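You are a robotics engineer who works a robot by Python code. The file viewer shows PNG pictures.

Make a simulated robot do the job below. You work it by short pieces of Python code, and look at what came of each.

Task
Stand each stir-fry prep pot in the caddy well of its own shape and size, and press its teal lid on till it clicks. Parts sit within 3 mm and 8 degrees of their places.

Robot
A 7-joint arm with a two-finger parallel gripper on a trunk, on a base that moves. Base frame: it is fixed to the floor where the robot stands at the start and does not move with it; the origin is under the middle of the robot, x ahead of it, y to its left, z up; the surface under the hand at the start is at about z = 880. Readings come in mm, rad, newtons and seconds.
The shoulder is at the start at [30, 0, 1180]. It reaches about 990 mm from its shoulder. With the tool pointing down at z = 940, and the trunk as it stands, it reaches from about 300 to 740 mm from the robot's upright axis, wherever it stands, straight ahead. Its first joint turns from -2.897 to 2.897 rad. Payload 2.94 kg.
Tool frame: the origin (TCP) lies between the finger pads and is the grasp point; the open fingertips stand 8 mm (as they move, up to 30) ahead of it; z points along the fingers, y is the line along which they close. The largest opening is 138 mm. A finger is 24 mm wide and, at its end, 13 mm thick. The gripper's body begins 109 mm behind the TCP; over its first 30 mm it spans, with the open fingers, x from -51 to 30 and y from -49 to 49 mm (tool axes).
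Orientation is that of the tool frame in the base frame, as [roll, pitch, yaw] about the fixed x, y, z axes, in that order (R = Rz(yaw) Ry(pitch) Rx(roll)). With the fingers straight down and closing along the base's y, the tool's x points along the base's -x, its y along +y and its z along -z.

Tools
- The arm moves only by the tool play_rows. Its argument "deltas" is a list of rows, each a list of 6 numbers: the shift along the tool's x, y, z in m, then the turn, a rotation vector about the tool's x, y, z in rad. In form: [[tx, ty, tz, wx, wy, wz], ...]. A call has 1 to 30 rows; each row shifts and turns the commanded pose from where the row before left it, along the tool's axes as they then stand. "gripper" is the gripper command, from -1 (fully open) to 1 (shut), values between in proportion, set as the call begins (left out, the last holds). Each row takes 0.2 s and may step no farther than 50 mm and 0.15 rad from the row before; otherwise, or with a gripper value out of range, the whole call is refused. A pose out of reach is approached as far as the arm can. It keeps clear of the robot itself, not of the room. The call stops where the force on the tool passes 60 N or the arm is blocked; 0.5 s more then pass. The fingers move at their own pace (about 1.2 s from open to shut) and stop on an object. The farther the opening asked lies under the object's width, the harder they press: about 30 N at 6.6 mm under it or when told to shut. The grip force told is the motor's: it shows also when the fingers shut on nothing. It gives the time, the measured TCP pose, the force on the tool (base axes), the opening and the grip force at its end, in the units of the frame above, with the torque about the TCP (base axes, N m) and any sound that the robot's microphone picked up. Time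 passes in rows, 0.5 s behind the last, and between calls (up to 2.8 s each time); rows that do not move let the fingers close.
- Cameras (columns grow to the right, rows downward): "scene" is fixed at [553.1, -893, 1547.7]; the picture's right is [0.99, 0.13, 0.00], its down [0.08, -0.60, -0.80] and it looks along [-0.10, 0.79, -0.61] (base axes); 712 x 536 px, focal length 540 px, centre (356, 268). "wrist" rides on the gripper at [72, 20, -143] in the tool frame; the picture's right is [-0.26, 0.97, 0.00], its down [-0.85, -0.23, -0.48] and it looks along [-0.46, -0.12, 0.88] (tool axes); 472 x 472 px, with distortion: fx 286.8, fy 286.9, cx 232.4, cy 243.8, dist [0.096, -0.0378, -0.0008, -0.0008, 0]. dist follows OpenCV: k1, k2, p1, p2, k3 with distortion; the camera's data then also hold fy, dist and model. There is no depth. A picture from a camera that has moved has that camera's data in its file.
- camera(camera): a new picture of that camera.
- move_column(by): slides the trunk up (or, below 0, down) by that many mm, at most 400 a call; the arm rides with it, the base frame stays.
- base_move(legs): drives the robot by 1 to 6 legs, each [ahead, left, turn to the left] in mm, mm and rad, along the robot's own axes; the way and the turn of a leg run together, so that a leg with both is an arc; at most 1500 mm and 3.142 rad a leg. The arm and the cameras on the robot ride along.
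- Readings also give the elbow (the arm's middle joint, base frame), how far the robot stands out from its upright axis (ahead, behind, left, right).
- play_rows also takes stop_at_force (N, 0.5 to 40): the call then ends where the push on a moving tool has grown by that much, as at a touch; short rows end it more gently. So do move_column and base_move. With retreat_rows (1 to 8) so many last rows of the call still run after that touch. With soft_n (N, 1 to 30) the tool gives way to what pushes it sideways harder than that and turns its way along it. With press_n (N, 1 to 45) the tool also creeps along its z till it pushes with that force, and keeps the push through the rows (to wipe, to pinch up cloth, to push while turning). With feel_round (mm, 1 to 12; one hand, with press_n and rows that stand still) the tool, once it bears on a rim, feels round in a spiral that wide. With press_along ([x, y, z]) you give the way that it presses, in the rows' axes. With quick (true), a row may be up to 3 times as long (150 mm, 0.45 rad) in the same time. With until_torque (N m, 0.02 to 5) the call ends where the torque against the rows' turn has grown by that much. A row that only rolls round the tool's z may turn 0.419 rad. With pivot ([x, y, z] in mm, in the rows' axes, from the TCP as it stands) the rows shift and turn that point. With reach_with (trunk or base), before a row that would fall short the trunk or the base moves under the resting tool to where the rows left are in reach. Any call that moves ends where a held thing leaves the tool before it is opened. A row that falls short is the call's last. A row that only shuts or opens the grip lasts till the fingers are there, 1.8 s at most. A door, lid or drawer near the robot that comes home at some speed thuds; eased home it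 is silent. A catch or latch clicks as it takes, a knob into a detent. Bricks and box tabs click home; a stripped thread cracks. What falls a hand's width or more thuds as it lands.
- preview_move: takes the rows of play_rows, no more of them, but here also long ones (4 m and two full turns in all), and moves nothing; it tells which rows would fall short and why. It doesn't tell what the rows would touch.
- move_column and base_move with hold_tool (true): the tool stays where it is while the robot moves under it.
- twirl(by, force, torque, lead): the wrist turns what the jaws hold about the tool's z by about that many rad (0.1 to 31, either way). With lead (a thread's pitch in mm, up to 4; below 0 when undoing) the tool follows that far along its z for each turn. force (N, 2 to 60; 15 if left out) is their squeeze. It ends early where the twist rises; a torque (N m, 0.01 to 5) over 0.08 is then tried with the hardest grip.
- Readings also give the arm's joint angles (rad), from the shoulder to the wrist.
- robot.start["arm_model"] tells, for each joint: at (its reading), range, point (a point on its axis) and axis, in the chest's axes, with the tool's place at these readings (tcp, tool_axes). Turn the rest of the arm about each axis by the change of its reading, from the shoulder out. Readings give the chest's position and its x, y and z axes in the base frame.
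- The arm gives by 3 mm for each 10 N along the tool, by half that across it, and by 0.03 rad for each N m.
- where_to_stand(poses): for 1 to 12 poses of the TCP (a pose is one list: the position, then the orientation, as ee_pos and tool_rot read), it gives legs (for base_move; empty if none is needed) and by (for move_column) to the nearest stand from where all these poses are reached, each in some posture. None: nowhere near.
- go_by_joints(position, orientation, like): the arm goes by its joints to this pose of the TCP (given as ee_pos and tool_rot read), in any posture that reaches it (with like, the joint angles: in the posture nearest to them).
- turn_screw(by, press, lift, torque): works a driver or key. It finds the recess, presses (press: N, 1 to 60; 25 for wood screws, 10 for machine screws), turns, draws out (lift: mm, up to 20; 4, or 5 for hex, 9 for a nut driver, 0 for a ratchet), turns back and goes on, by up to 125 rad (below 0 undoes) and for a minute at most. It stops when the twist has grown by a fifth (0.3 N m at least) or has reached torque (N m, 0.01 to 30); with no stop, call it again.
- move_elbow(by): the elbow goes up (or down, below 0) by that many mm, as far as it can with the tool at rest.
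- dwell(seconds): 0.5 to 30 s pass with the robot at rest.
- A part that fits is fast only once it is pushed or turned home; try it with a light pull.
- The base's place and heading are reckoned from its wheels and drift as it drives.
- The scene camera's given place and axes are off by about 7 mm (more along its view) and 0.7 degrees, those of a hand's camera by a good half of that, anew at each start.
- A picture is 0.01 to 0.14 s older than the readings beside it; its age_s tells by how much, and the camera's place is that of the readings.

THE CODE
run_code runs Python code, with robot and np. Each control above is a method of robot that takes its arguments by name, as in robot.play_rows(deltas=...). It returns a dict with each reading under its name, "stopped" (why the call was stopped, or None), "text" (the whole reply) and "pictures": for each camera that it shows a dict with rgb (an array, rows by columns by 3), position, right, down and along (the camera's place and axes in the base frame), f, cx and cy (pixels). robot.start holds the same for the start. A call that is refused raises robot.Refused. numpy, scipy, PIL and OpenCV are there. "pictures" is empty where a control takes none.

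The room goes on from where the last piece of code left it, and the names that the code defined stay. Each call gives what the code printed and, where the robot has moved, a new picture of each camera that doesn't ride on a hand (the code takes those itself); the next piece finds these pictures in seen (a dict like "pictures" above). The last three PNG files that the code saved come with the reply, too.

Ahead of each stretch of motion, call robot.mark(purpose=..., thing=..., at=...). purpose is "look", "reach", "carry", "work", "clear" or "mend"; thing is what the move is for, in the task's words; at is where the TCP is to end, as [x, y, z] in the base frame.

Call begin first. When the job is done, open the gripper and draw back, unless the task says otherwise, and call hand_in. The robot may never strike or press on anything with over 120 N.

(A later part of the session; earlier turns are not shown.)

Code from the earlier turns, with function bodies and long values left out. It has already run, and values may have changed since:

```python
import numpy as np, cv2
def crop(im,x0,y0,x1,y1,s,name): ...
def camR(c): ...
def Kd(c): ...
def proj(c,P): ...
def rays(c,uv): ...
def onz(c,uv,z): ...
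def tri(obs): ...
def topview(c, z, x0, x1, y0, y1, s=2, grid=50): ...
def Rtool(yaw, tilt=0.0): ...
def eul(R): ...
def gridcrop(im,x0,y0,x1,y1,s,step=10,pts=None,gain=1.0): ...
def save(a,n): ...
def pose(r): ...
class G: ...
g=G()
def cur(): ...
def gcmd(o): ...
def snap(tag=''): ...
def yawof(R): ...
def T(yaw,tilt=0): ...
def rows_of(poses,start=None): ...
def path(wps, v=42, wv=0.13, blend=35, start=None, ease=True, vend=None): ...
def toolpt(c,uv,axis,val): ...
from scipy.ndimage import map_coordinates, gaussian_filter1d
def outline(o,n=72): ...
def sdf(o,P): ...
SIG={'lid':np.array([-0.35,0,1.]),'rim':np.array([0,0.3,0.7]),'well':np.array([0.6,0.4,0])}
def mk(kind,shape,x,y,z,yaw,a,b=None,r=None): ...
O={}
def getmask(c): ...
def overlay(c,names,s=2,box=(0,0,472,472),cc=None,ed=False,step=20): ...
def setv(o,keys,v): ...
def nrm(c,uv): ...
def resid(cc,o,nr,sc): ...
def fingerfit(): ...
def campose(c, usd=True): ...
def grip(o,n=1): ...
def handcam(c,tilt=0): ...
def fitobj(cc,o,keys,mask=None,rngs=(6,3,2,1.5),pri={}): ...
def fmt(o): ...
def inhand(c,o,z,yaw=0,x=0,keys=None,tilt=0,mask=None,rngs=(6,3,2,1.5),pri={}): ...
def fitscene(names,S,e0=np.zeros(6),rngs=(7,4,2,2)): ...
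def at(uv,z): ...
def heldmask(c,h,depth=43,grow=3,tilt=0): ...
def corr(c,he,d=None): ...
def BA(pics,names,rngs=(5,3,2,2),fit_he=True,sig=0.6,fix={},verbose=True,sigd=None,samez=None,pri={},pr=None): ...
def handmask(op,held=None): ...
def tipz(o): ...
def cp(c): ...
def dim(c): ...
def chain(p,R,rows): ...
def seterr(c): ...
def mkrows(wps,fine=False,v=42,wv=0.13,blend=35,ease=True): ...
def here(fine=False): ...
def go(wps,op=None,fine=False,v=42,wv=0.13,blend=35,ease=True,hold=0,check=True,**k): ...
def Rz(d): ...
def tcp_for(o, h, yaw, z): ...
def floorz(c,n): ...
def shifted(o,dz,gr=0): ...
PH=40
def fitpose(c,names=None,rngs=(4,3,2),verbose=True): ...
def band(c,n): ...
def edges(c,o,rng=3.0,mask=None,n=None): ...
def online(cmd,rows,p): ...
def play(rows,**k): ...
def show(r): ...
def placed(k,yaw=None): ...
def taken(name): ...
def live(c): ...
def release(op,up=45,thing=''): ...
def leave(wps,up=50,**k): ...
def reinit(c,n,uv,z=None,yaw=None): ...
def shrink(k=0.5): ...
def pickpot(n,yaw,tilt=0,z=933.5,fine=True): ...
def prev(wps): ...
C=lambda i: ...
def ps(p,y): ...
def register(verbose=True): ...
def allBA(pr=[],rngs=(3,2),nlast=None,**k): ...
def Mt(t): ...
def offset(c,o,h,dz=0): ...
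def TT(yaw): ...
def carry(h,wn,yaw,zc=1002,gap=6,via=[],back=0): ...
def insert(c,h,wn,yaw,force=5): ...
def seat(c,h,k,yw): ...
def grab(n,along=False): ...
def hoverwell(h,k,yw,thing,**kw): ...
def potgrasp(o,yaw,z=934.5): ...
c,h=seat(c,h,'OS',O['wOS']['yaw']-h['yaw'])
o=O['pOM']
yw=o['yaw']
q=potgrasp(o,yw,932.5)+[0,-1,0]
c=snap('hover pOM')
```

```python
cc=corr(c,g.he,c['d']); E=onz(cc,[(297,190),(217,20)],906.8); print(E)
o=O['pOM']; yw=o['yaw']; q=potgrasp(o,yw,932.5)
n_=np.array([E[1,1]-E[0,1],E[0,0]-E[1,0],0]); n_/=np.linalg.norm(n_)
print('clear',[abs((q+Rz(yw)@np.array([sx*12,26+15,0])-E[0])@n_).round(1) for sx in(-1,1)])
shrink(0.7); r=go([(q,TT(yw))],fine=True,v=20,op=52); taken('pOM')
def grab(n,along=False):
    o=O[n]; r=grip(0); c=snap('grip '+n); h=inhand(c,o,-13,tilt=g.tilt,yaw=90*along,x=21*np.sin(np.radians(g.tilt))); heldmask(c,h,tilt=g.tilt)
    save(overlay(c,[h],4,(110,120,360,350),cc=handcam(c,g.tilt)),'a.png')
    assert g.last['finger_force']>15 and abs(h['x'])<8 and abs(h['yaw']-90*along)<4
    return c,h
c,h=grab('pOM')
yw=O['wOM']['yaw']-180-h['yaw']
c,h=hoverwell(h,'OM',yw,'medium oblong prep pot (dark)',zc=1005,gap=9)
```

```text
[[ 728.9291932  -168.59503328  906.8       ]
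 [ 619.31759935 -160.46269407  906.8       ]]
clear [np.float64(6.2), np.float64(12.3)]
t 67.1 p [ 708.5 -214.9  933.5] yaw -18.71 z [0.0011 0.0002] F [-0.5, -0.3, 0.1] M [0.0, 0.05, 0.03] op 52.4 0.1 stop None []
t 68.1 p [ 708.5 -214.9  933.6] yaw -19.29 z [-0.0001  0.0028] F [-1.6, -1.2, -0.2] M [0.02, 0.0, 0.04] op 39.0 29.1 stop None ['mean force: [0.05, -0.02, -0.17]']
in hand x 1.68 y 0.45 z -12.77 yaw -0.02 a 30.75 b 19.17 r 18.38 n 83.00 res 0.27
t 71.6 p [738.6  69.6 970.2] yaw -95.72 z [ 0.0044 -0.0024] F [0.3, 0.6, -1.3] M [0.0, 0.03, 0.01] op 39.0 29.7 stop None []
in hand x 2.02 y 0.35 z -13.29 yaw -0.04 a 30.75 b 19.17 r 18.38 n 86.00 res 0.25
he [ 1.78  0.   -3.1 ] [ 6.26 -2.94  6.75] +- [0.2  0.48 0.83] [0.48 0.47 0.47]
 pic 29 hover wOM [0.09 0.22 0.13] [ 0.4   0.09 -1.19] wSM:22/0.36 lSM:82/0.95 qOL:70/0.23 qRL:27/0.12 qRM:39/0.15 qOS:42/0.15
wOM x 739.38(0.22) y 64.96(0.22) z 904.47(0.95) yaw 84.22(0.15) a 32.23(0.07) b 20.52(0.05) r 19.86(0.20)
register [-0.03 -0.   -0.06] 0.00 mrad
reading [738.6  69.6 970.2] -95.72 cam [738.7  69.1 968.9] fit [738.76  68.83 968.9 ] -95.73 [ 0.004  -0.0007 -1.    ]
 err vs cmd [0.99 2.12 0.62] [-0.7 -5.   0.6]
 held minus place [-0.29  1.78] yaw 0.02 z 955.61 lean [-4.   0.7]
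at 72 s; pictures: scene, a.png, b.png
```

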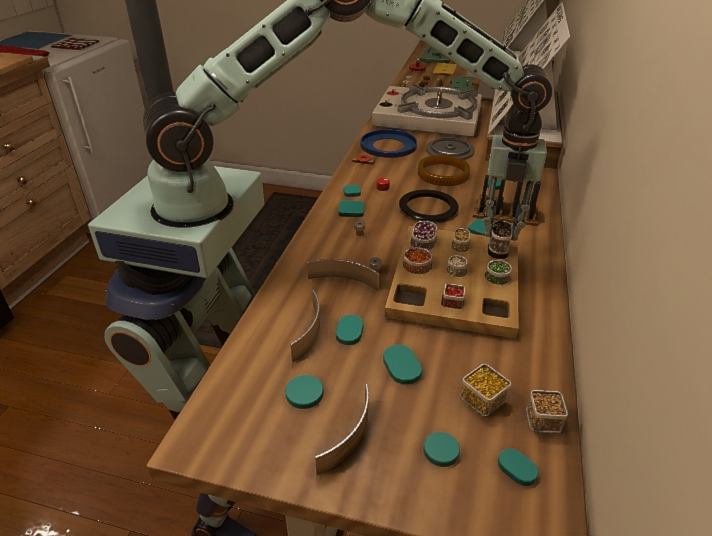

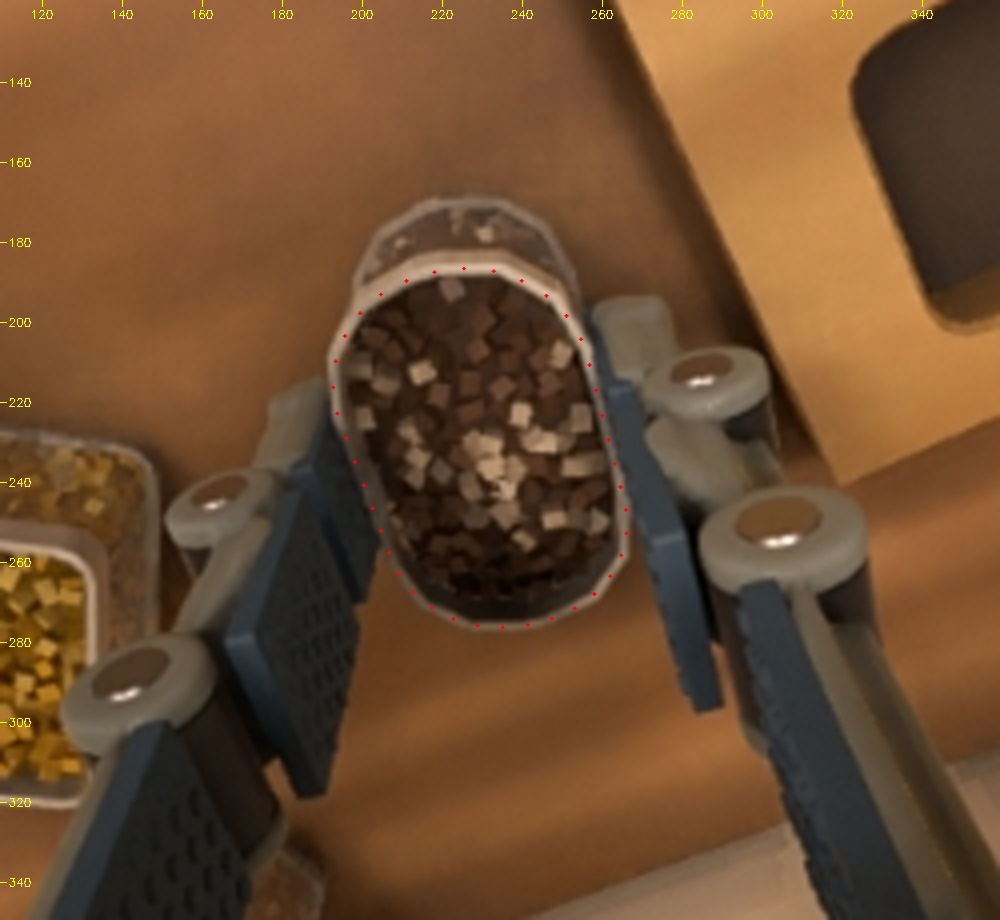

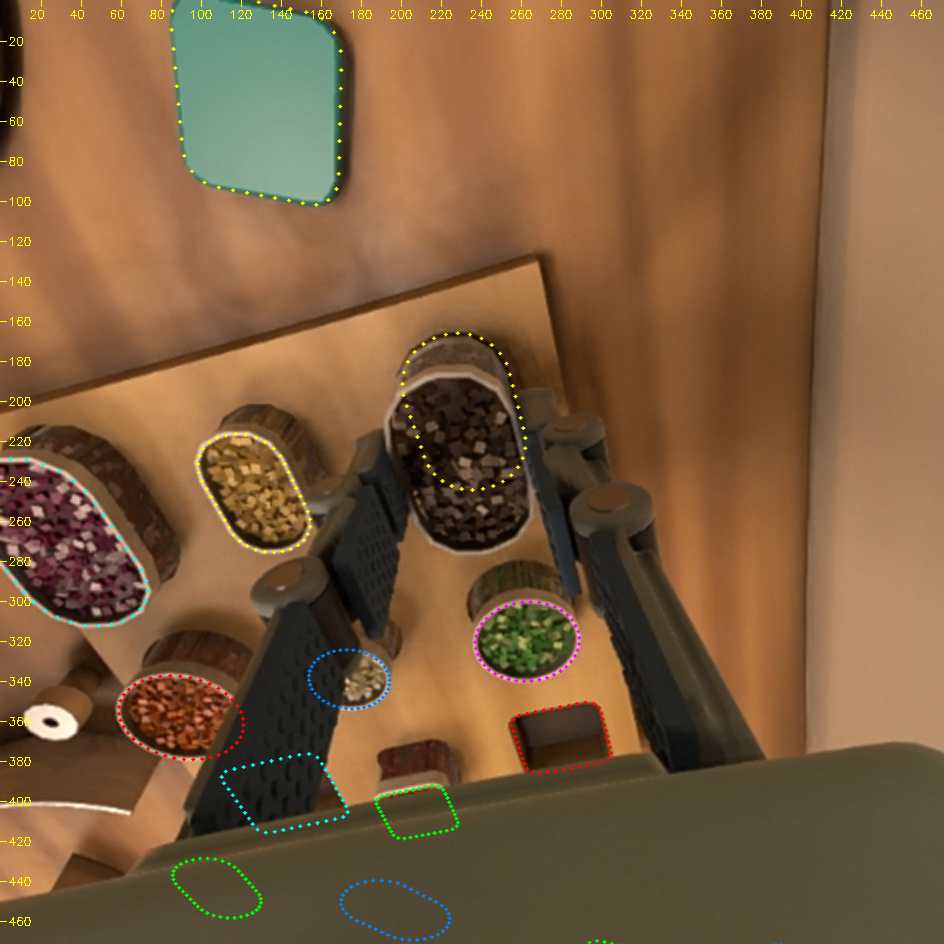

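```python
def insert(c,h,wn,yaw,force=5):
    p,R=campose(c); q=tcp_for(O[wn],h,yaw,0); zw=O[wn]['z']; zf=zw-14.6+PH-h['z']; zm=zw+3+PH-h['z']
    return go([(np.r_[q[:2],min(zm,p[2]-1)],TT(yaw)),(np.r_[q[:2],zf-1.0],TT(yaw))],fine=True,v=4.6,blend=1,ease=False,stop_at_force=force)
c,h=seat(c,h,'OM',O['wOM']['yaw']-180-h['yaw'])
```

```text
t 73.1 p [740.5  66.  943.6] yaw -95.83 z [-0.0016  0.0002] F [-0.7, -1.1, 3.4] M [-0.02, -0.05, -0.02] op 39.0 29.9 stop None []
in hand x 1.97 y 0.38 z -13.33 yaw -0.04 a 30.75 b 19.16 r 18.38 n 84.00 res 0.25
 pic 30 in wOM [-0.2   0.01 -0.3 ] [-0.27 -1.33  0.3 ] wSM:13/0.32 lSM:75/0.74 qOL:55/0.24 qRL:29/0.15 qRM:45/0.18 qOS:45/0.24
reading [740.5  66.  943.6] -95.83 cam [738.8  67.  943. ] fit [738.43  67.24 943.3 ] -95.71 [-0.0037 -0.0019 -1.    ]
 err vs cmd [0.15 2.35 1.7 ] [-2.6 -1.3  1.1]
 held minus place [-0.85  0.25] yaw 0.03 z 929.98 lean [3.7 1.9]
at 73 s; pictures: scene, a.png
```

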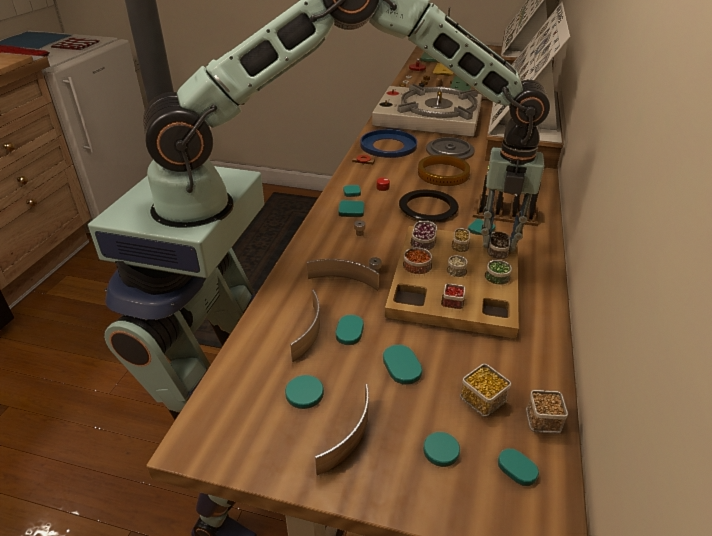

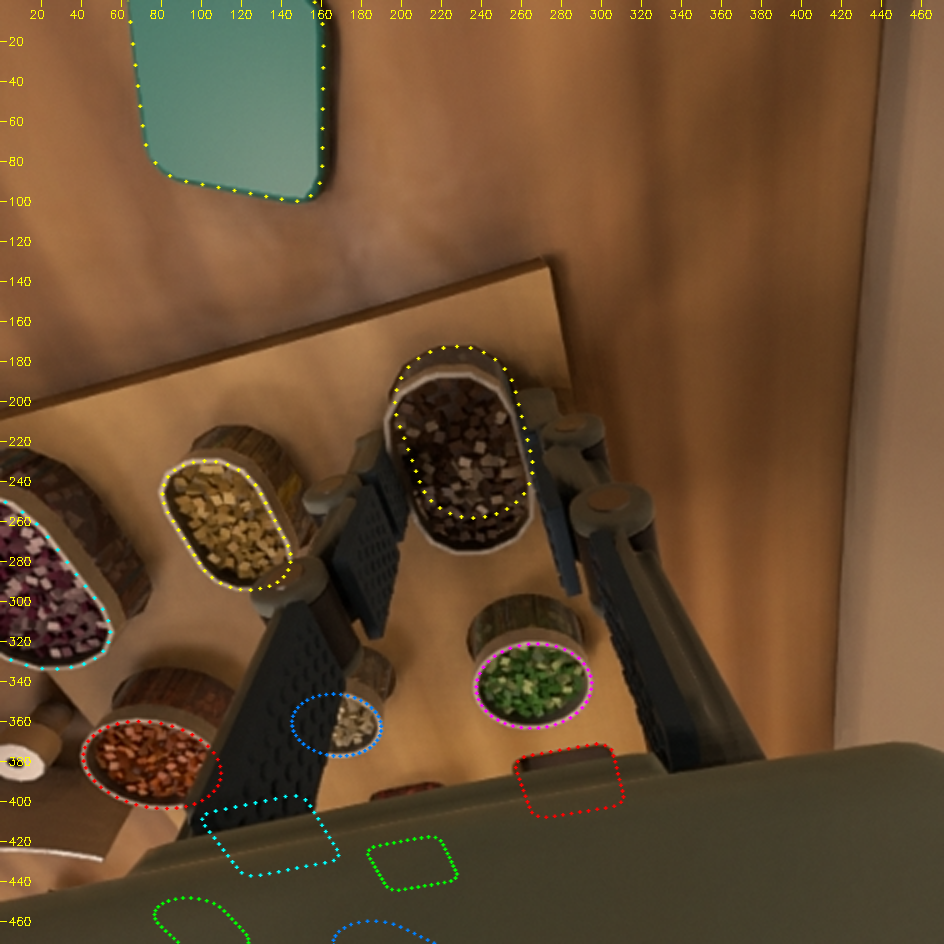

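```python
placed('OM'); release(70,thing='medium oblong prep pot (dark)')
g.emean=(np.array([1.0,1.5,0.3]),np.array([-0.5,-2.5,0.5])*1e-3)
o=O['pSL']; yw=o['yaw']-90; q=potgrasp(o,yw,932.5)
robot.mark(purpose='reach',thing='large square prep pot (yellow)',at=q.tolist())
r=leave([(np.r_[q[:2],995],TT(yw)),(q,TT(yw))],up=52); taken('pSL')
c,h=grab('pSL')
yw=O['wSL']['yaw']-h['yaw']
c,h=hoverwell(h,'SL',yw,'large square prep pot (yellow)',zc=1000,gap=8)
```

```text
t 73.9 p [738.3  66.4 942.7] yaw -95.83 z [-0.0036  0.0004] F [-0.6, 0.3, 0.6] M [0.01, 0.0, 0.02] op 69.5 0.0 stop None ['mean force: [-0.15, 0.14, 0.73]']
t 77.2 p [ 691.4 -311.8  933.4] yaw -43.12 z [0.0009 0.0054] F [0.1, 0.1, 0.3] M [-0.01, 0.0, 0.0] op 69.5 0.0 stop None []
t 78.2 p [ 691.4 -311.7  933.4] yaw -43.12 z [0.0009 0.0054] F [-0.3, -0.7, 0.1] M [0.01, 0.02, 0.02] op 53.8 29.7 stop None ['mean force: [-0.32, 0.06, 0.12]']
in hand x -0.96 y 0.48 z -12.01 yaw 0.10 a 26.36 b 26.36 r 6.00 n 110.00 res 0.11
t 80.8 p [ 568.9 -108.   965.7] yaw -5.88 z [-0.0005  0.0047] F [0.1, -0.3, -0.4] M [-0.03, 0.0, -0.01] op 53.8 29.7 stop None []
in hand x -0.93 y 0.50 z -12.09 yaw 0.06 a 26.36 b 26.36 r 6.00 n 96.00 res 0.12
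he [ 1.74  0.   -3.01] [ 6.29 -2.88  6.68] +- [0.18 0.47 0.82] [0.45 0.43 0.45]
 pic 32 hover wSL [-0.12 -0.46  0.62] [ 0.29 -0.39 -0.15] lOM:100/0.63 lOL:88/0.43 wSM:55/0.23 lOS:26/0.45 qRL:102/0.17 qSS:53/0.13 qRS:33/0.09
wSL x 565.51(0.19) y -106.84(0.19) z 904.37(0.94) yaw -5.76(0.10) a 27.84(0.03) r 7.54(0.19)
register [-0.04  0.01 -0.05] 0.06 mrad
reading [ 568.9 -108.   965.7] -5.88 cam [ 568.6 -107.7  965.8] fit [ 568.42 -107.81  965.05] -5.93 [-0.0005  0.0037 -1.    ]
 err vs cmd [ 3.07  1.09 -1.16] [ 3.2 -2.  -0.7]
 held minus place [ 1.98 -0.19] yaw -0.11 z 952.97 lean [ 0.5 -3.7]
at 81 s; pictures: scene, a.png, b.png
```

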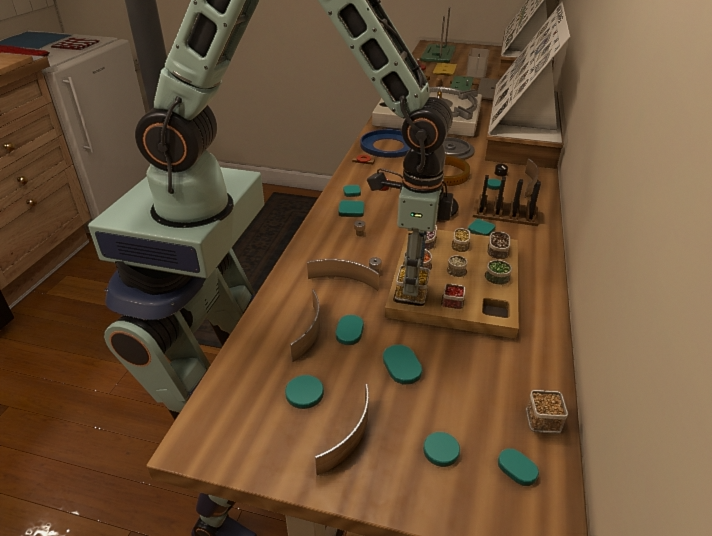

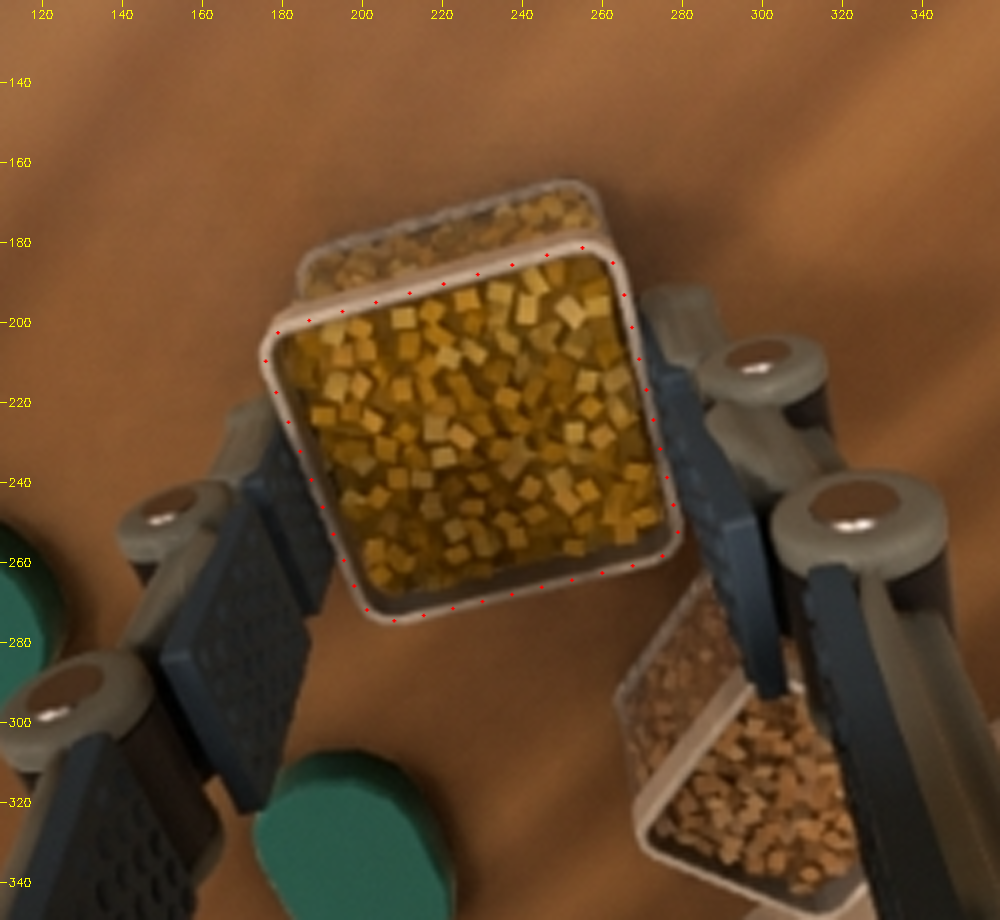

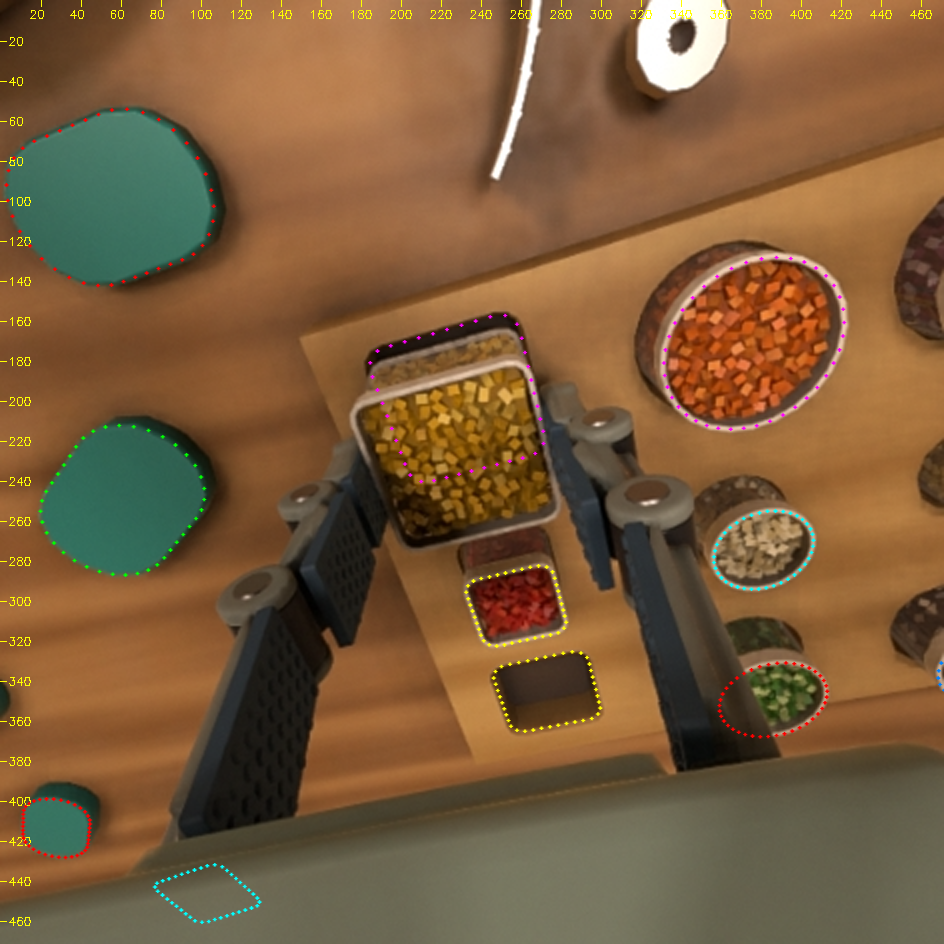

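```python
c,h=seat(c,h,'SL',O['wSL']['yaw']-h['yaw'])
```

```text
t 82.3 p [ 564.3 -106.8  943.8] yaw -6.05 z [-0.0016 -0.0055] F [0.1, 0.6, -0.8] M [-0.02, -0.01, 0.04] op 53.8 29.5 stop None []
in hand x -0.90 y 0.46 z -12.17 yaw 0.08 a 26.37 b 26.37 r 6.02 n 96.00 res 0.12
 pic 33 in wSL [ 0.23 -0.45  0.37] [ 0.53 -1.91 -0.07] lOM:82/1.23 lOL:93/0.47 wSM:39/0.28 lOS:10/0.64 qRL:110/0.18 qSS:57/0.11 qRS:38/0.10
reading [ 564.3 -106.8  943.8] -6.05 cam [ 565.8 -107.4  943.7] fit [ 565.46 -107.4   943.12] -5.96 [ 0.0015 -0.0055 -1.    ]
 err vs cmd [2.11 1.12 1.05] [-2.3 -3.5 -3.2]
 held minus place [-0.91 -0.08] yaw -0.12 z 930.94 lean [-1.5  5.5]
at 82 s; pictures: scene, a.png
```

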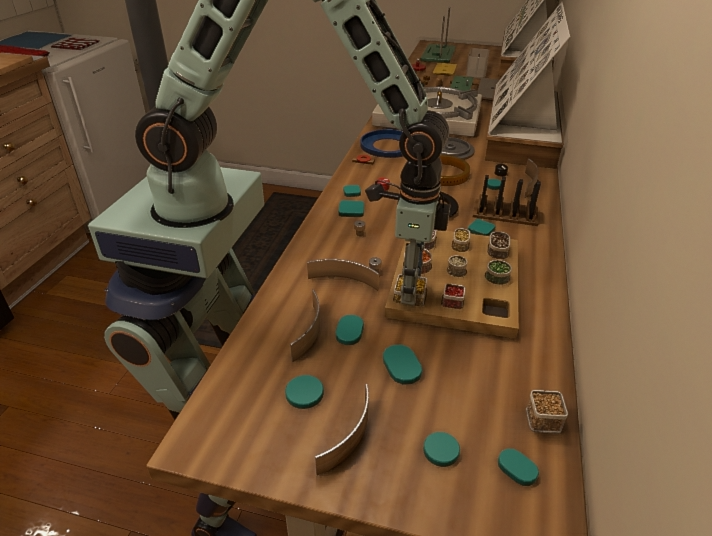

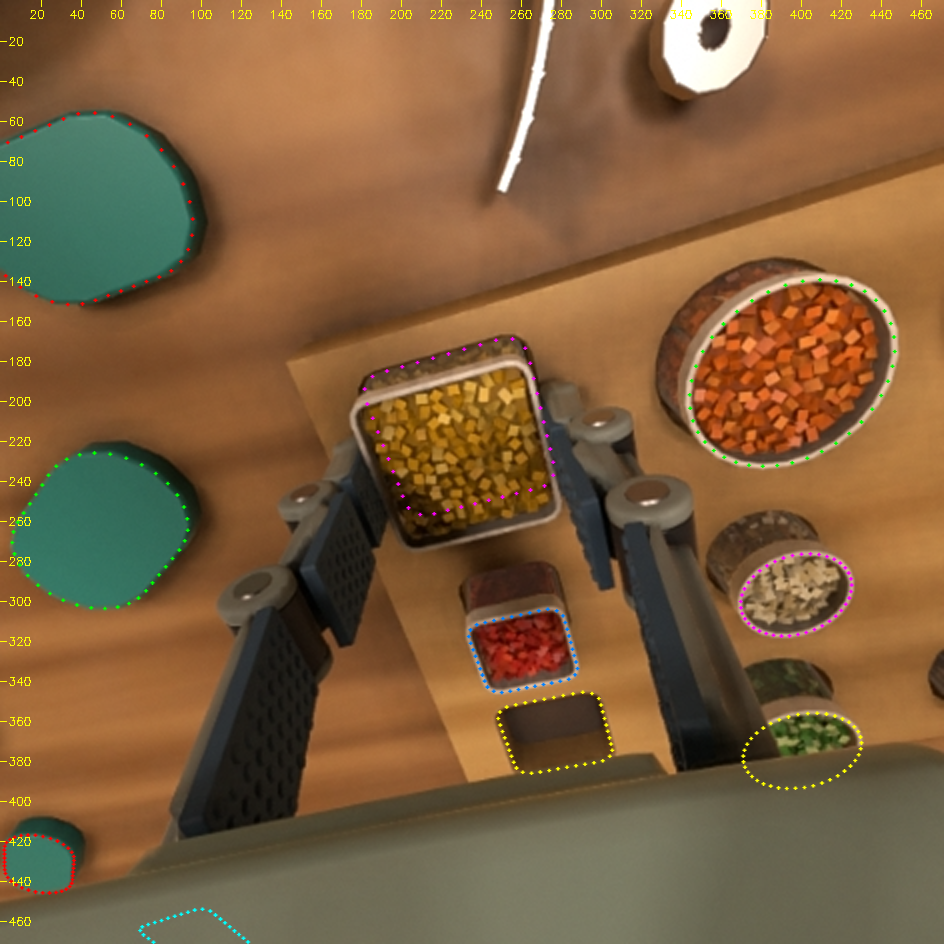

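```python
placed('SL'); release(63,thing='large square prep pot (yellow)')
g.emean=(np.array([1.5,1.4,0.3]),np.array([0,-2.5,0.])*1e-3)
g.tilt=10; o=O['pSM']; yw=o['yaw']; q=potgrasp(o,yw,933.5)
robot.mark(purpose='reach',thing='medium square prep pot (brown)',at=q.tolist())
r=leave([(np.r_[q[0]-6,q[1],995],TT(yw)),(q,TT(yw))],up=52,v=38); taken('pSM')
c,h=grab('pSM')
yw=O['wSM']['yaw']-h['yaw']
c,h=hoverwell(h,'SM',yw,'medium square prep pot (brown)',zc=995,gap=8,back=8)
```

```text
t 82.9 p [ 564.8 -108.4  942.2] yaw -6.05 z [-0.0016 -0.0055] F [-0.2, 0.2, 0.2] M [0.04, -0.02, 0.0] op 62.7 0.0 stop None ['mean force: [-0.02, 0.25, 0.07]']
t 86.0 p [ 771.8 -343.2  932.8] yaw 3.38 z [0.1687 0.0125] F [0.3, -0.2, 0.7] M [-0.02, 0.03, 0.01] op 62.7 0.0 stop None []
t 87.0 p [ 772.2 -342.8  934.7] yaw 3.38 z [0.1707 0.0126] F [-0.8, -0.7, 0.5] M [0.02, 0.02, 0.01] op 44.8 29.2 stop None ['mean force: [0.35, -0.28, -0.02]']
in hand x 5.07 y 0.43 z -13.01 yaw 0.13 a 22.00 b 22.00 r 6.35 n 75.00 res 0.13
t 89.5 p [ 712.5 -123.8  966.4] yaw -5.71 z [ 0.1683 -0.0174] F [-1.2, 0.0, 0.0] M [0.01, -0.03, -0.03] op 44.8 29.4 stop None []
in hand x 4.97 y 0.36 z -12.78 yaw 0.19 a 22.00 b 22.00 r 6.35 n 73.00 res 0.16
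he [ 1.8  -0.09 -2.86] [ 6.23 -3.05  6.9 ] +- [0.18 0.45 0.77] [0.43 0.42 0.43]
 pic 35 hover wSM [ 0.24 -0.42 -0.01] [ 0.71  0.58 -0.38] qSS:102/0.32 qRS:66/0.30 qRM:80/0.22
wSM x 720.69(0.20) y -122.48(0.20) z 904.29(0.89) yaw -5.77(0.12) a 23.27(0.03) r 7.77(0.21)
register [-0.01  0.06 -0.07] 0.06 mrad
reading [ 712.5 -123.8  966.4] -5.71 cam [ 714.4 -124.2  967. ] fit [ 714.12 -123.78  966.74] -5.70 [ 0.1679 -0.0183 -0.9856]
 err vs cmd [ 0.03 -0.09 -0.47] [-1.1  2.4  3.4]
 held minus place [-1.86 -1.43] yaw 0.26 z 953.93 lean [4.9 1.1]
at 89 s; pictures: scene, a.png, b.png
```

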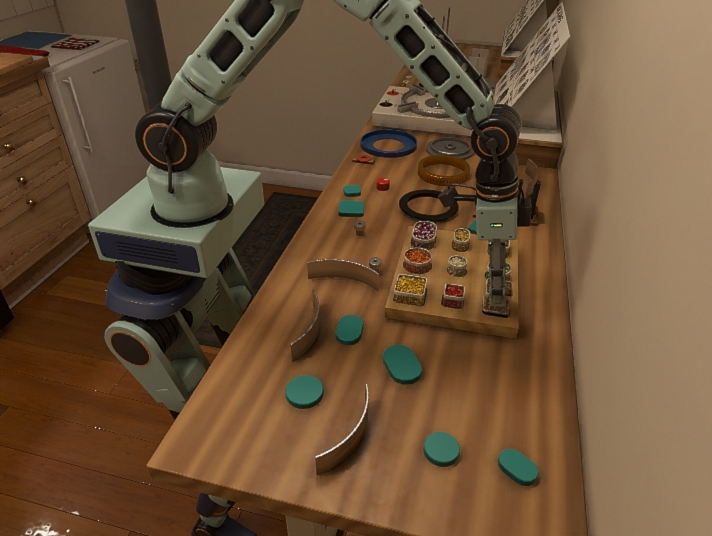

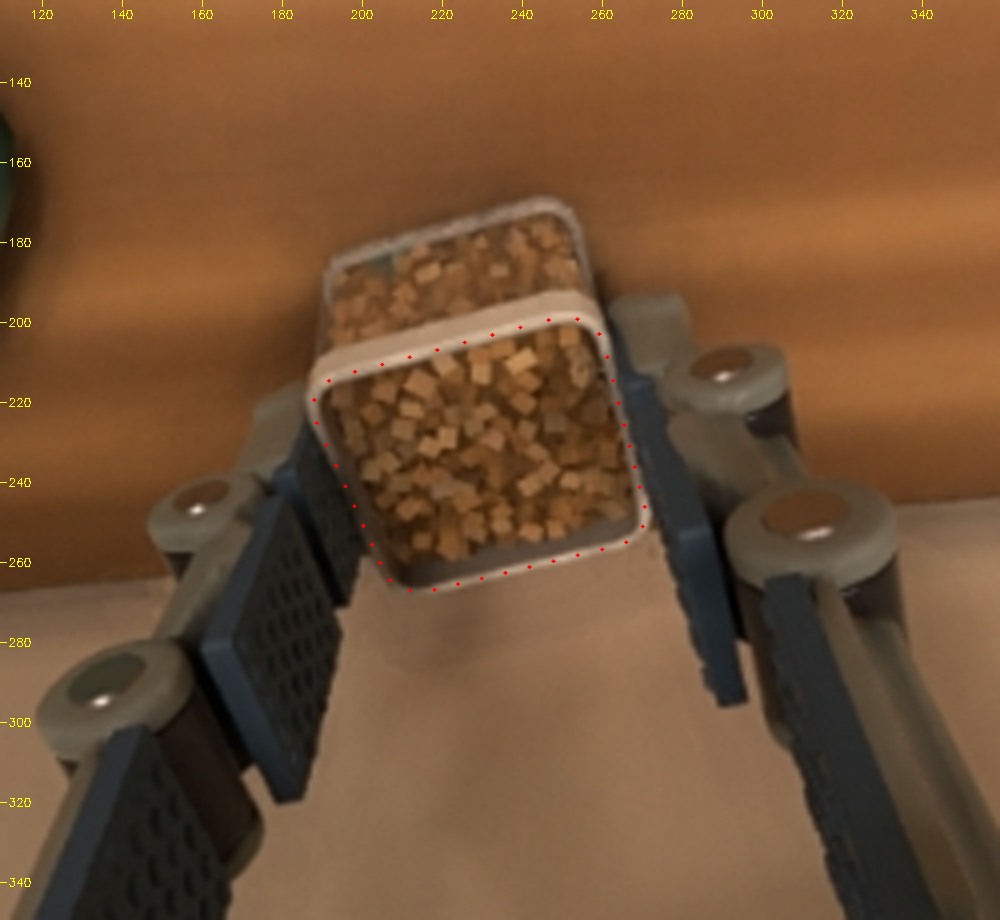

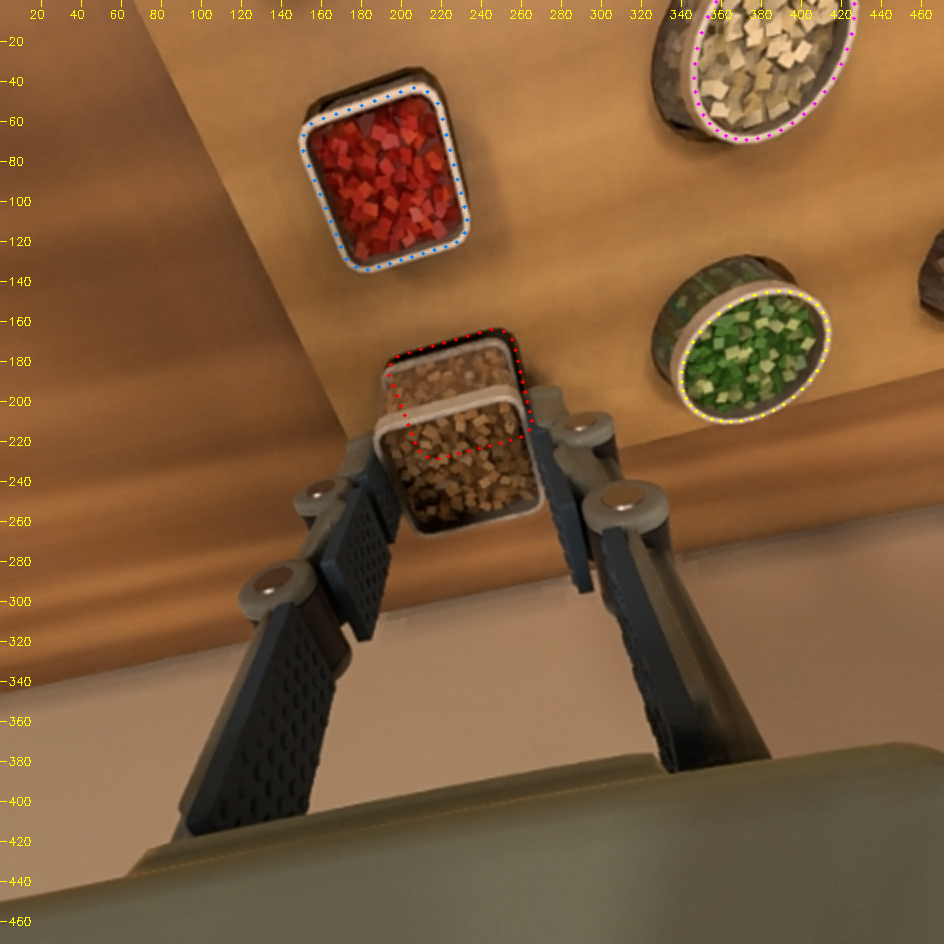

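```python
shrink(0.7)
c,h=seat(c,h,'SM',O['wSM']['yaw']-h['yaw'])
for i,p,e in g.errs[-16:]: print(i,g.pics[i]['tag'] if i<len(g.pics) else '',np.round(p),np.round(e[0],1),np.round(e[1]*1e3,1))
```

```text
t 90.9 p [ 715.1 -122.3  943.4] yaw -6.25 z [ 0.1753 -0.0167] F [-0.7, -1.0, 3.7] M [0.01, 0.09, 0.01] op 44.8 29.7 stop None []
in hand x 5.13 y 0.40 z -13.06 yaw 0.14 a 22.00 b 22.00 r 6.35 n 73.00 res 0.15
 pic 36 in wSM [ 0.9  -0.65  0.75] [ 0.74 -0.1   0.4 ] qSS:110/0.50 qRS:65/0.73 qRM:89/0.25
reading [ 715.1 -122.3  943.4] -6.25 cam [ 715.5 -123.3  944.3] fit [ 715.74 -122.42  943.31] -6.16 [ 0.1744 -0.0173 -0.9845]
 err vs cmd [0.5  0.33 1.53] [ 0.6 -0.8 -1.1]
 held minus place [ 0.21 -0.01] yaw -0.25 z 930.26 lean [-1.8 -1.4]
15 in wSS [ 645. -116.  944.] [-0.1 -0.8  0.4] [-1.5 -1.7  3.7]
17 hover wRS [653. -22. 967.] [ 0.9 -0.1 -0.1] [-1.7 -2.7  1.6]
18 in wRS [652. -23. 945.] [ 0.7 -0.   2.6] [-1.9 -3.6  3.3]
20 hover wRM [729. -30. 968.] [0.2 0.2 1.9] [ 2.4 -2.4  2.9]
21 in wRM [730. -32. 941.] [ 1.2 -0.6  1.3] [ 4.6 -1.2  5.3]
22 before step [ 723.   -0. 1011.] [ 1.1 -0.9  1.1] [ 1.6 -1.8  2.4]
23 after step [ 722.    3. 1012.] [0.8 0.9 0.4] [ 1.5 -1.2 -1. ]
25 hover wOS [660.  71. 967.] [ 1.4 -0.7  0.1] [ 3.   0.2 -1.1]
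26 in wOS [660.  74. 956.] [ 2.4  0.3 -0.9] [-4.1 -4.4  0.4]
27 hover pOM [ 712. -216.  964.] [ 2.5  1.4 -1.1] [ 1.5 -2.3  1.5]
29 hover wOM [739.  69. 969.] [1.  2.1 0.6] [-0.7 -5.   0.6]
30 in wOM [738.  67. 943.] [0.2 2.3 1.7] [-2.6 -1.3  1.1]
32 hover wSL [ 568. -108.  965.] [ 3.1  1.1 -1.2] [ 3.2 -2.  -0.7]
33 in wSL [ 565. -107.  943.] [2.1 1.1 1. ] [-2.3 -3.5 -3.2]
35 hover wSM [ 714. -124.  967.] [ 0.  -0.1 -0.5] [-1.1  2.4  3.4]
36 in wSM [ 716. -122.  943.] [0.5 0.3 1.5] [ 0.6 -0.8 -1.1]
at 91 s; pictures: scene, a.png
```

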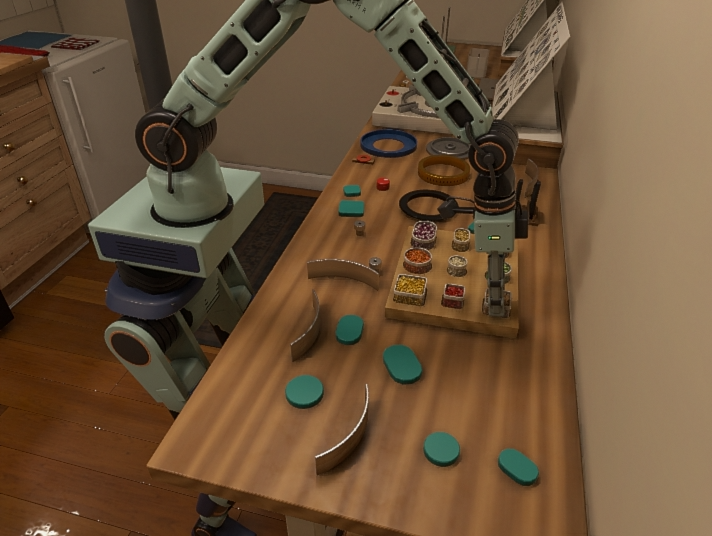

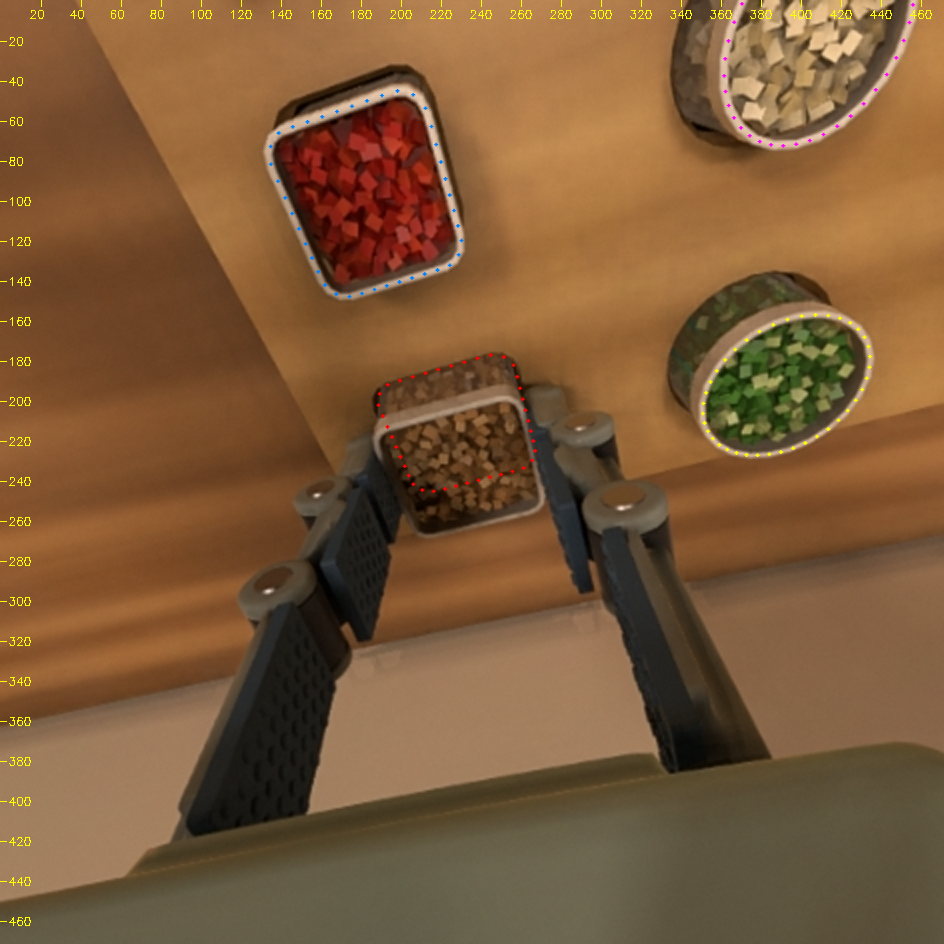

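```python
save(np.hstack([overlay(g.pics[33],['lOM'],7,(0,40,120,170),step=10),overlay(g.pics[30],['lSM'],7,(55,0,175,130),step=10)]),'a.png')
save(np.hstack([gridcrop(g.pics[26]['rgb'],325,155,440,245,7,gain=1.5),gridcrop(g.pics[31]['rgb'],150,295,265,385,7,gain=1.5)]),'b.png')
```

```text
at 91 s; pictures: a.png, b.png
```

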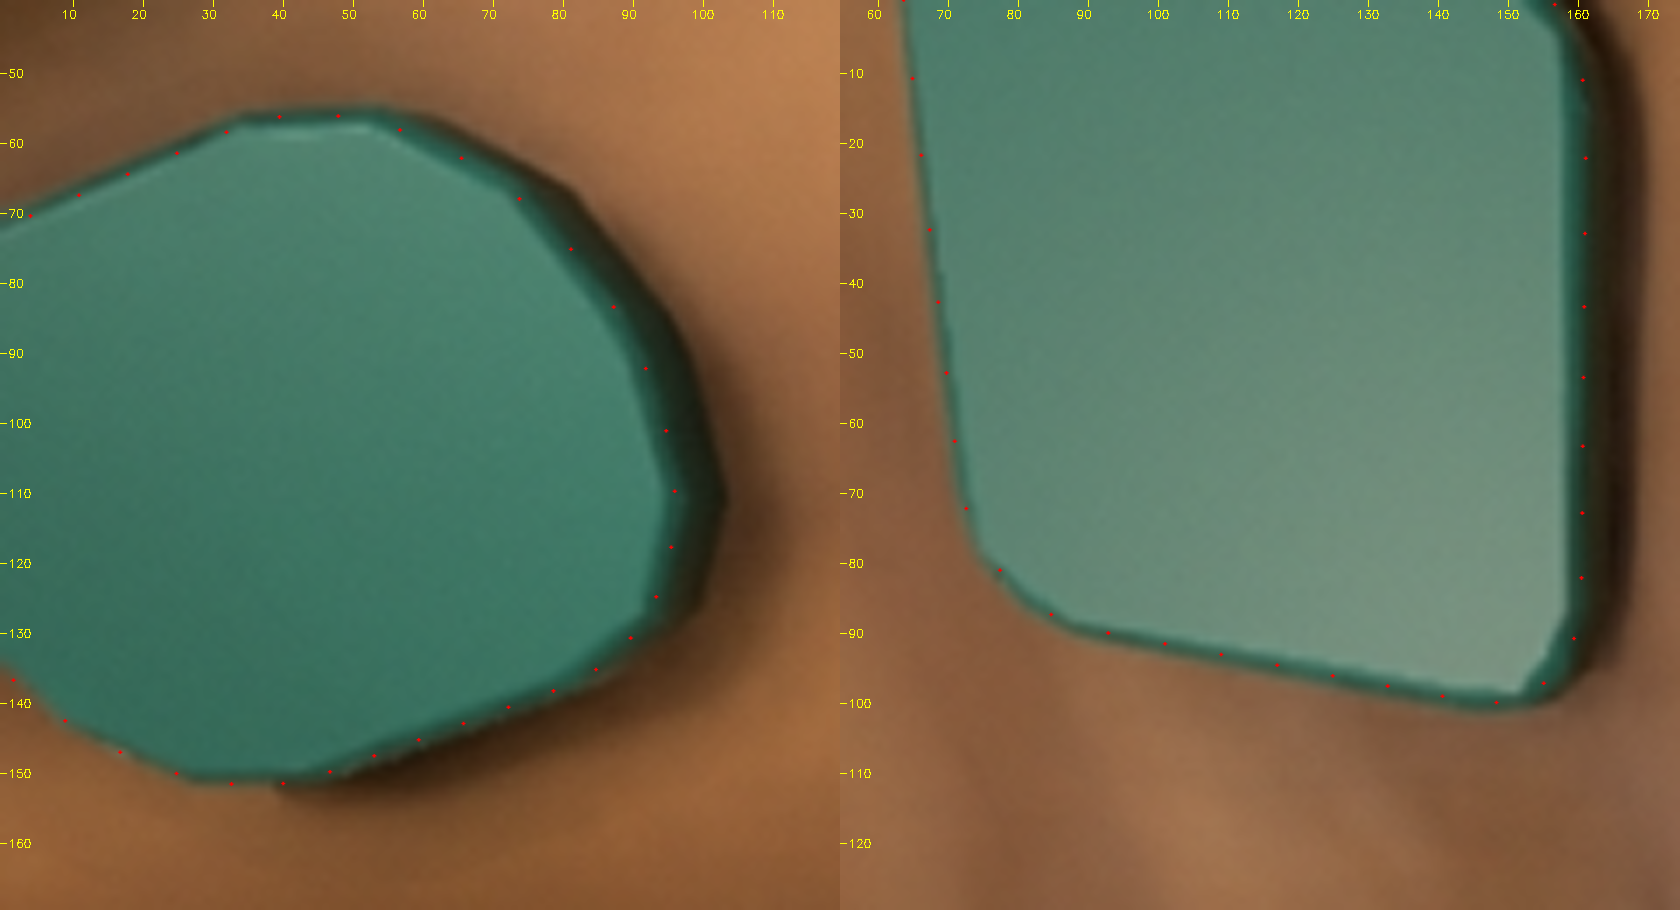

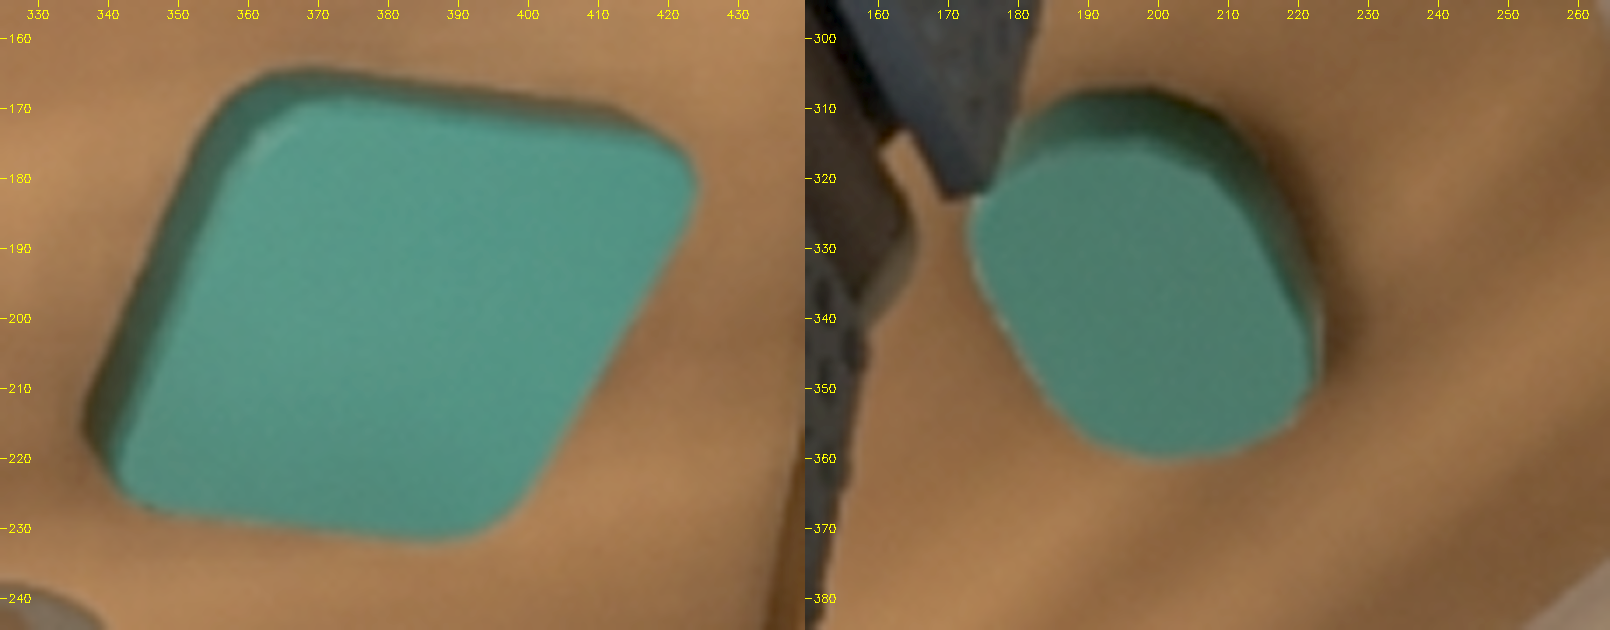

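```python
def edges(c,o,rng=3.0,mask=None,n=None):
    none=(np.zeros((0,2)),np.zeros(0))
    P,N=outline(o,16); q=(P-c['position'])@camR(c).T
    if (q[:,2]<30).any() or (np.hypot(q[:,0],q[:,1])/q[:,2]).min()>1.1: return none
    uv=proj(c,P); n=n or int(np.clip(np.linalg.norm(np.diff(uv,axis=0),axis=1).sum()/2.5,24,110))
    P,N=outline(o,n); uv=proj(c,P); Tn=np.c_[-N[:,1],N[:,0],N[:,2]]
    t=proj(c,P+0.2*Tn)-uv; t/=np.linalg.norm(t,axis=1,keepdims=True); nn=np.c_[t[:,1],-t[:,0]]
    dn=(proj(c,P+0.2*N)-uv)/0.2; sc=(nn*dn).sum(1); nn*=np.sign(sc)[:,None]; sc=np.abs(sc)
    s=np.arange(-rng-2,rng+2.01,0.25); H,Wd=c['rgb'].shape[:2]
    X=uv[:,None,:]+s[None,:,None]*nn[:,None,:]
    ok=(X[...,0].min(1)>1)&(X[...,0].max(1)<Wd-2)&(X[...,1].min(1)>1)&(X[...,1].max(1)<H-2)
    if mask is not None: ok&=map_coordinates(mask,[X[...,1],X[...,0]],order=0,mode='nearest')[:,8:-8].max(1)==0
    if not ok.any(): return none
    I=c['rgb'].astype(float)@SIG[o['kind']]
    def prof(X): return sum(map_coordinates(I,[X[...,1]+k*t[:,1:2],X[...,0]+k*t[:,0:1]],order=1,mode='nearest') for k in(-0.8,0,0.8))/3
    pr=prof(X)
    if o['kind']=='rim': f=-gaussian_filter1d(pr,3.6,axis=1,order=2,mode='nearest')*16; th=9
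    elif o['kind']=='lid':
        wd=((proj(c,P-g.lch*N+[0,0,g.lch])-uv)*nn).sum(1); rel=-wd/(g.lch*sc)  # <0: the top's edge hides the shoulder; >1: the near side
        b=np.interp(rel,[0,0.01,1.0,1.3],[1,0,0,g.lb])[:,None]
        f=-gaussian_filter1d((1-b)*pr+b*prof(X+(wd[:,None]*nn)[:,None,:]),2.5,axis=1,order=1,mode='nearest')*4; th=5
    else:
        wd=((proj(c,P+1.5*N+[0,0,1.5])-uv)*nn).sum(1); rel=wd/(1.5*sc)
        b=np.interp(rel,[0,0.01,0.7,1.2],[1,0.3,0.3,0.5])[:,None]
        f=gaussian_filter1d((1-b)*pr+b*prof(X+(wd[:,None]*nn)[:,None,:]),2.5,axis=1,order=1,mode='nearest')*4; th=4
    fw=f*np.exp(-0.5*(s/(1.3*rng))**2)
    k=fw[:,8:-8].argmax(1)+8; i=np.arange(n)
    for _ in range(3): k=np.clip(k+(f[i,k+1]>f[i,k]).astype(int)-(f[i,k-1]>f[i,k]).astype(int),7,len(s)-8)
    ok&=(k>7)&(k<len(s)-8)&(f[i,k]>th)
    de=0.5*(f[i,k-1]-f[i,k+1])/np.minimum(f[i,k-1]-2*f[i,k]+f[i,k+1],-1e-9)
    E=uv+(s[k]+np.clip(de,-1,1)*0.25)[:,None]*nn
    return E[ok],sc[ok]
g.lch=1.0; g.lb=0.0
tests=[(30,'lSM'),(29,'lSM'),(26,'lSM'),(22,'lSM'),(8,'lSL'),(12,'lSL'),(3,'lRL'),(4,'lRL'),(2,'lRL')]
for sg,lb in[([-0.35,0,1],0),([-1,1,0],0),([-1,0.5,0.5],0),([-0.7,0.5,0.5],0),([-0.7,0.5,0.5],0.3),([-0.85,1,0],0.0),([-0.6,1,0],0.3)]:
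    SIG['lid']=np.array(sg,float); g.lb=lb; out=[]
    for i,n in tests:
        q=g.pics[i]; o=dict(O[n]); o['z']=888
        o=fitobj(corr(q,g.he,q['d']),o,['x','y','a']+(['yaw','r'] if n[1]=='S' else []),mask=getmask(q),rngs=(3,2)); out.append('%.1f,%.1f,%.2f/%.2f'%(o['x'],o['y'],o['a'],o['res']))
    print(sg,lb,' '.join(out))
```

```text
[-0.35, 0, 1] 0 714.4,180.3,24.94/0.22 713.9,180.2,24.43/0.15 714.5,180.4,25.32/0.19 714.6,180.5,25.14/0.27 409.4,224.4,29.68/0.15 409.2,223.9,29.40/0.14 412.6,-340.3,29.67/0.22 412.7,-340.2,29.70/0.17 412.6,-340.2,29.61/0.22
[-1, 1, 0] 0 714.1,179.9,25.38/0.15 714.1,180.0,25.42/0.13 714.4,180.3,25.36/0.14 714.6,180.3,25.30/0.10 409.2,224.2,29.88/0.17 408.9,224.4,29.65/0.16 412.5,-340.3,29.71/0.16 412.5,-340.2,29.75/0.17 411.6,-340.4,30.39/0.41
[-1, 0.5, 0.5] 0 714.1,179.9,25.39/0.14 714.1,180.0,25.42/0.13 714.4,180.3,25.38/0.14 714.6,180.4,25.34/0.12 409.2,224.2,29.94/0.21 408.9,224.5,29.72/0.16 412.4,-340.3,29.74/0.16 412.5,-340.2,29.78/0.16 411.1,-340.5,30.85/0.61
[-0.7, 0.5, 0.5] 0 714.1,180.0,25.28/0.15 714.1,180.0,25.21/0.24 714.5,180.3,25.33/0.13 714.6,180.5,25.23/0.16 409.3,224.3,29.78/0.14 409.0,224.2,29.51/0.15 412.5,-340.3,29.68/0.16 412.6,-340.2,29.73/0.16 412.4,-340.2,29.80/0.19
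[-0.7, 0.5, 0.5] 0.3 714.1,180.0,25.33/0.14 714.1,180.0,25.26/0.24 714.3,180.3,25.47/0.15 714.5,180.3,25.27/0.14 409.2,224.1,29.93/0.15 409.0,224.5,29.76/0.10 412.5,-340.3,29.75/0.17 412.5,-340.2,29.79/0.17 412.1,-340.2,30.03/0.27
[-0.85, 1, 0] 0.0 714.1,179.9,25.33/0.14 714.1,180.0,25.33/0.16 714.4,180.3,25.33/0.13 714.6,180.4,25.25/0.12 409.2,224.3,29.80/0.13 408.9,224.3,29.54/0.15 412.5,-340.3,29.68/0.16 412.6,-340.2,29.72/0.15 412.3,-340.2,29.87/0.19
[-0.6, 1, 0] 0.3 714.2,180.0,25.19/0.25 714.3,180.2,25.07/0.34 714.3,180.3,25.40/0.14 714.5,180.2,25.19/0.15 409.2,224.2,29.82/0.11 409.1,224.5,29.66/0.12 412.5,-340.3,29.69/0.18 412.6,-340.2,29.73/0.20 412.3,-340.2,29.78/0.21
at 91 s; pictures: none, as the robot has not moved
```

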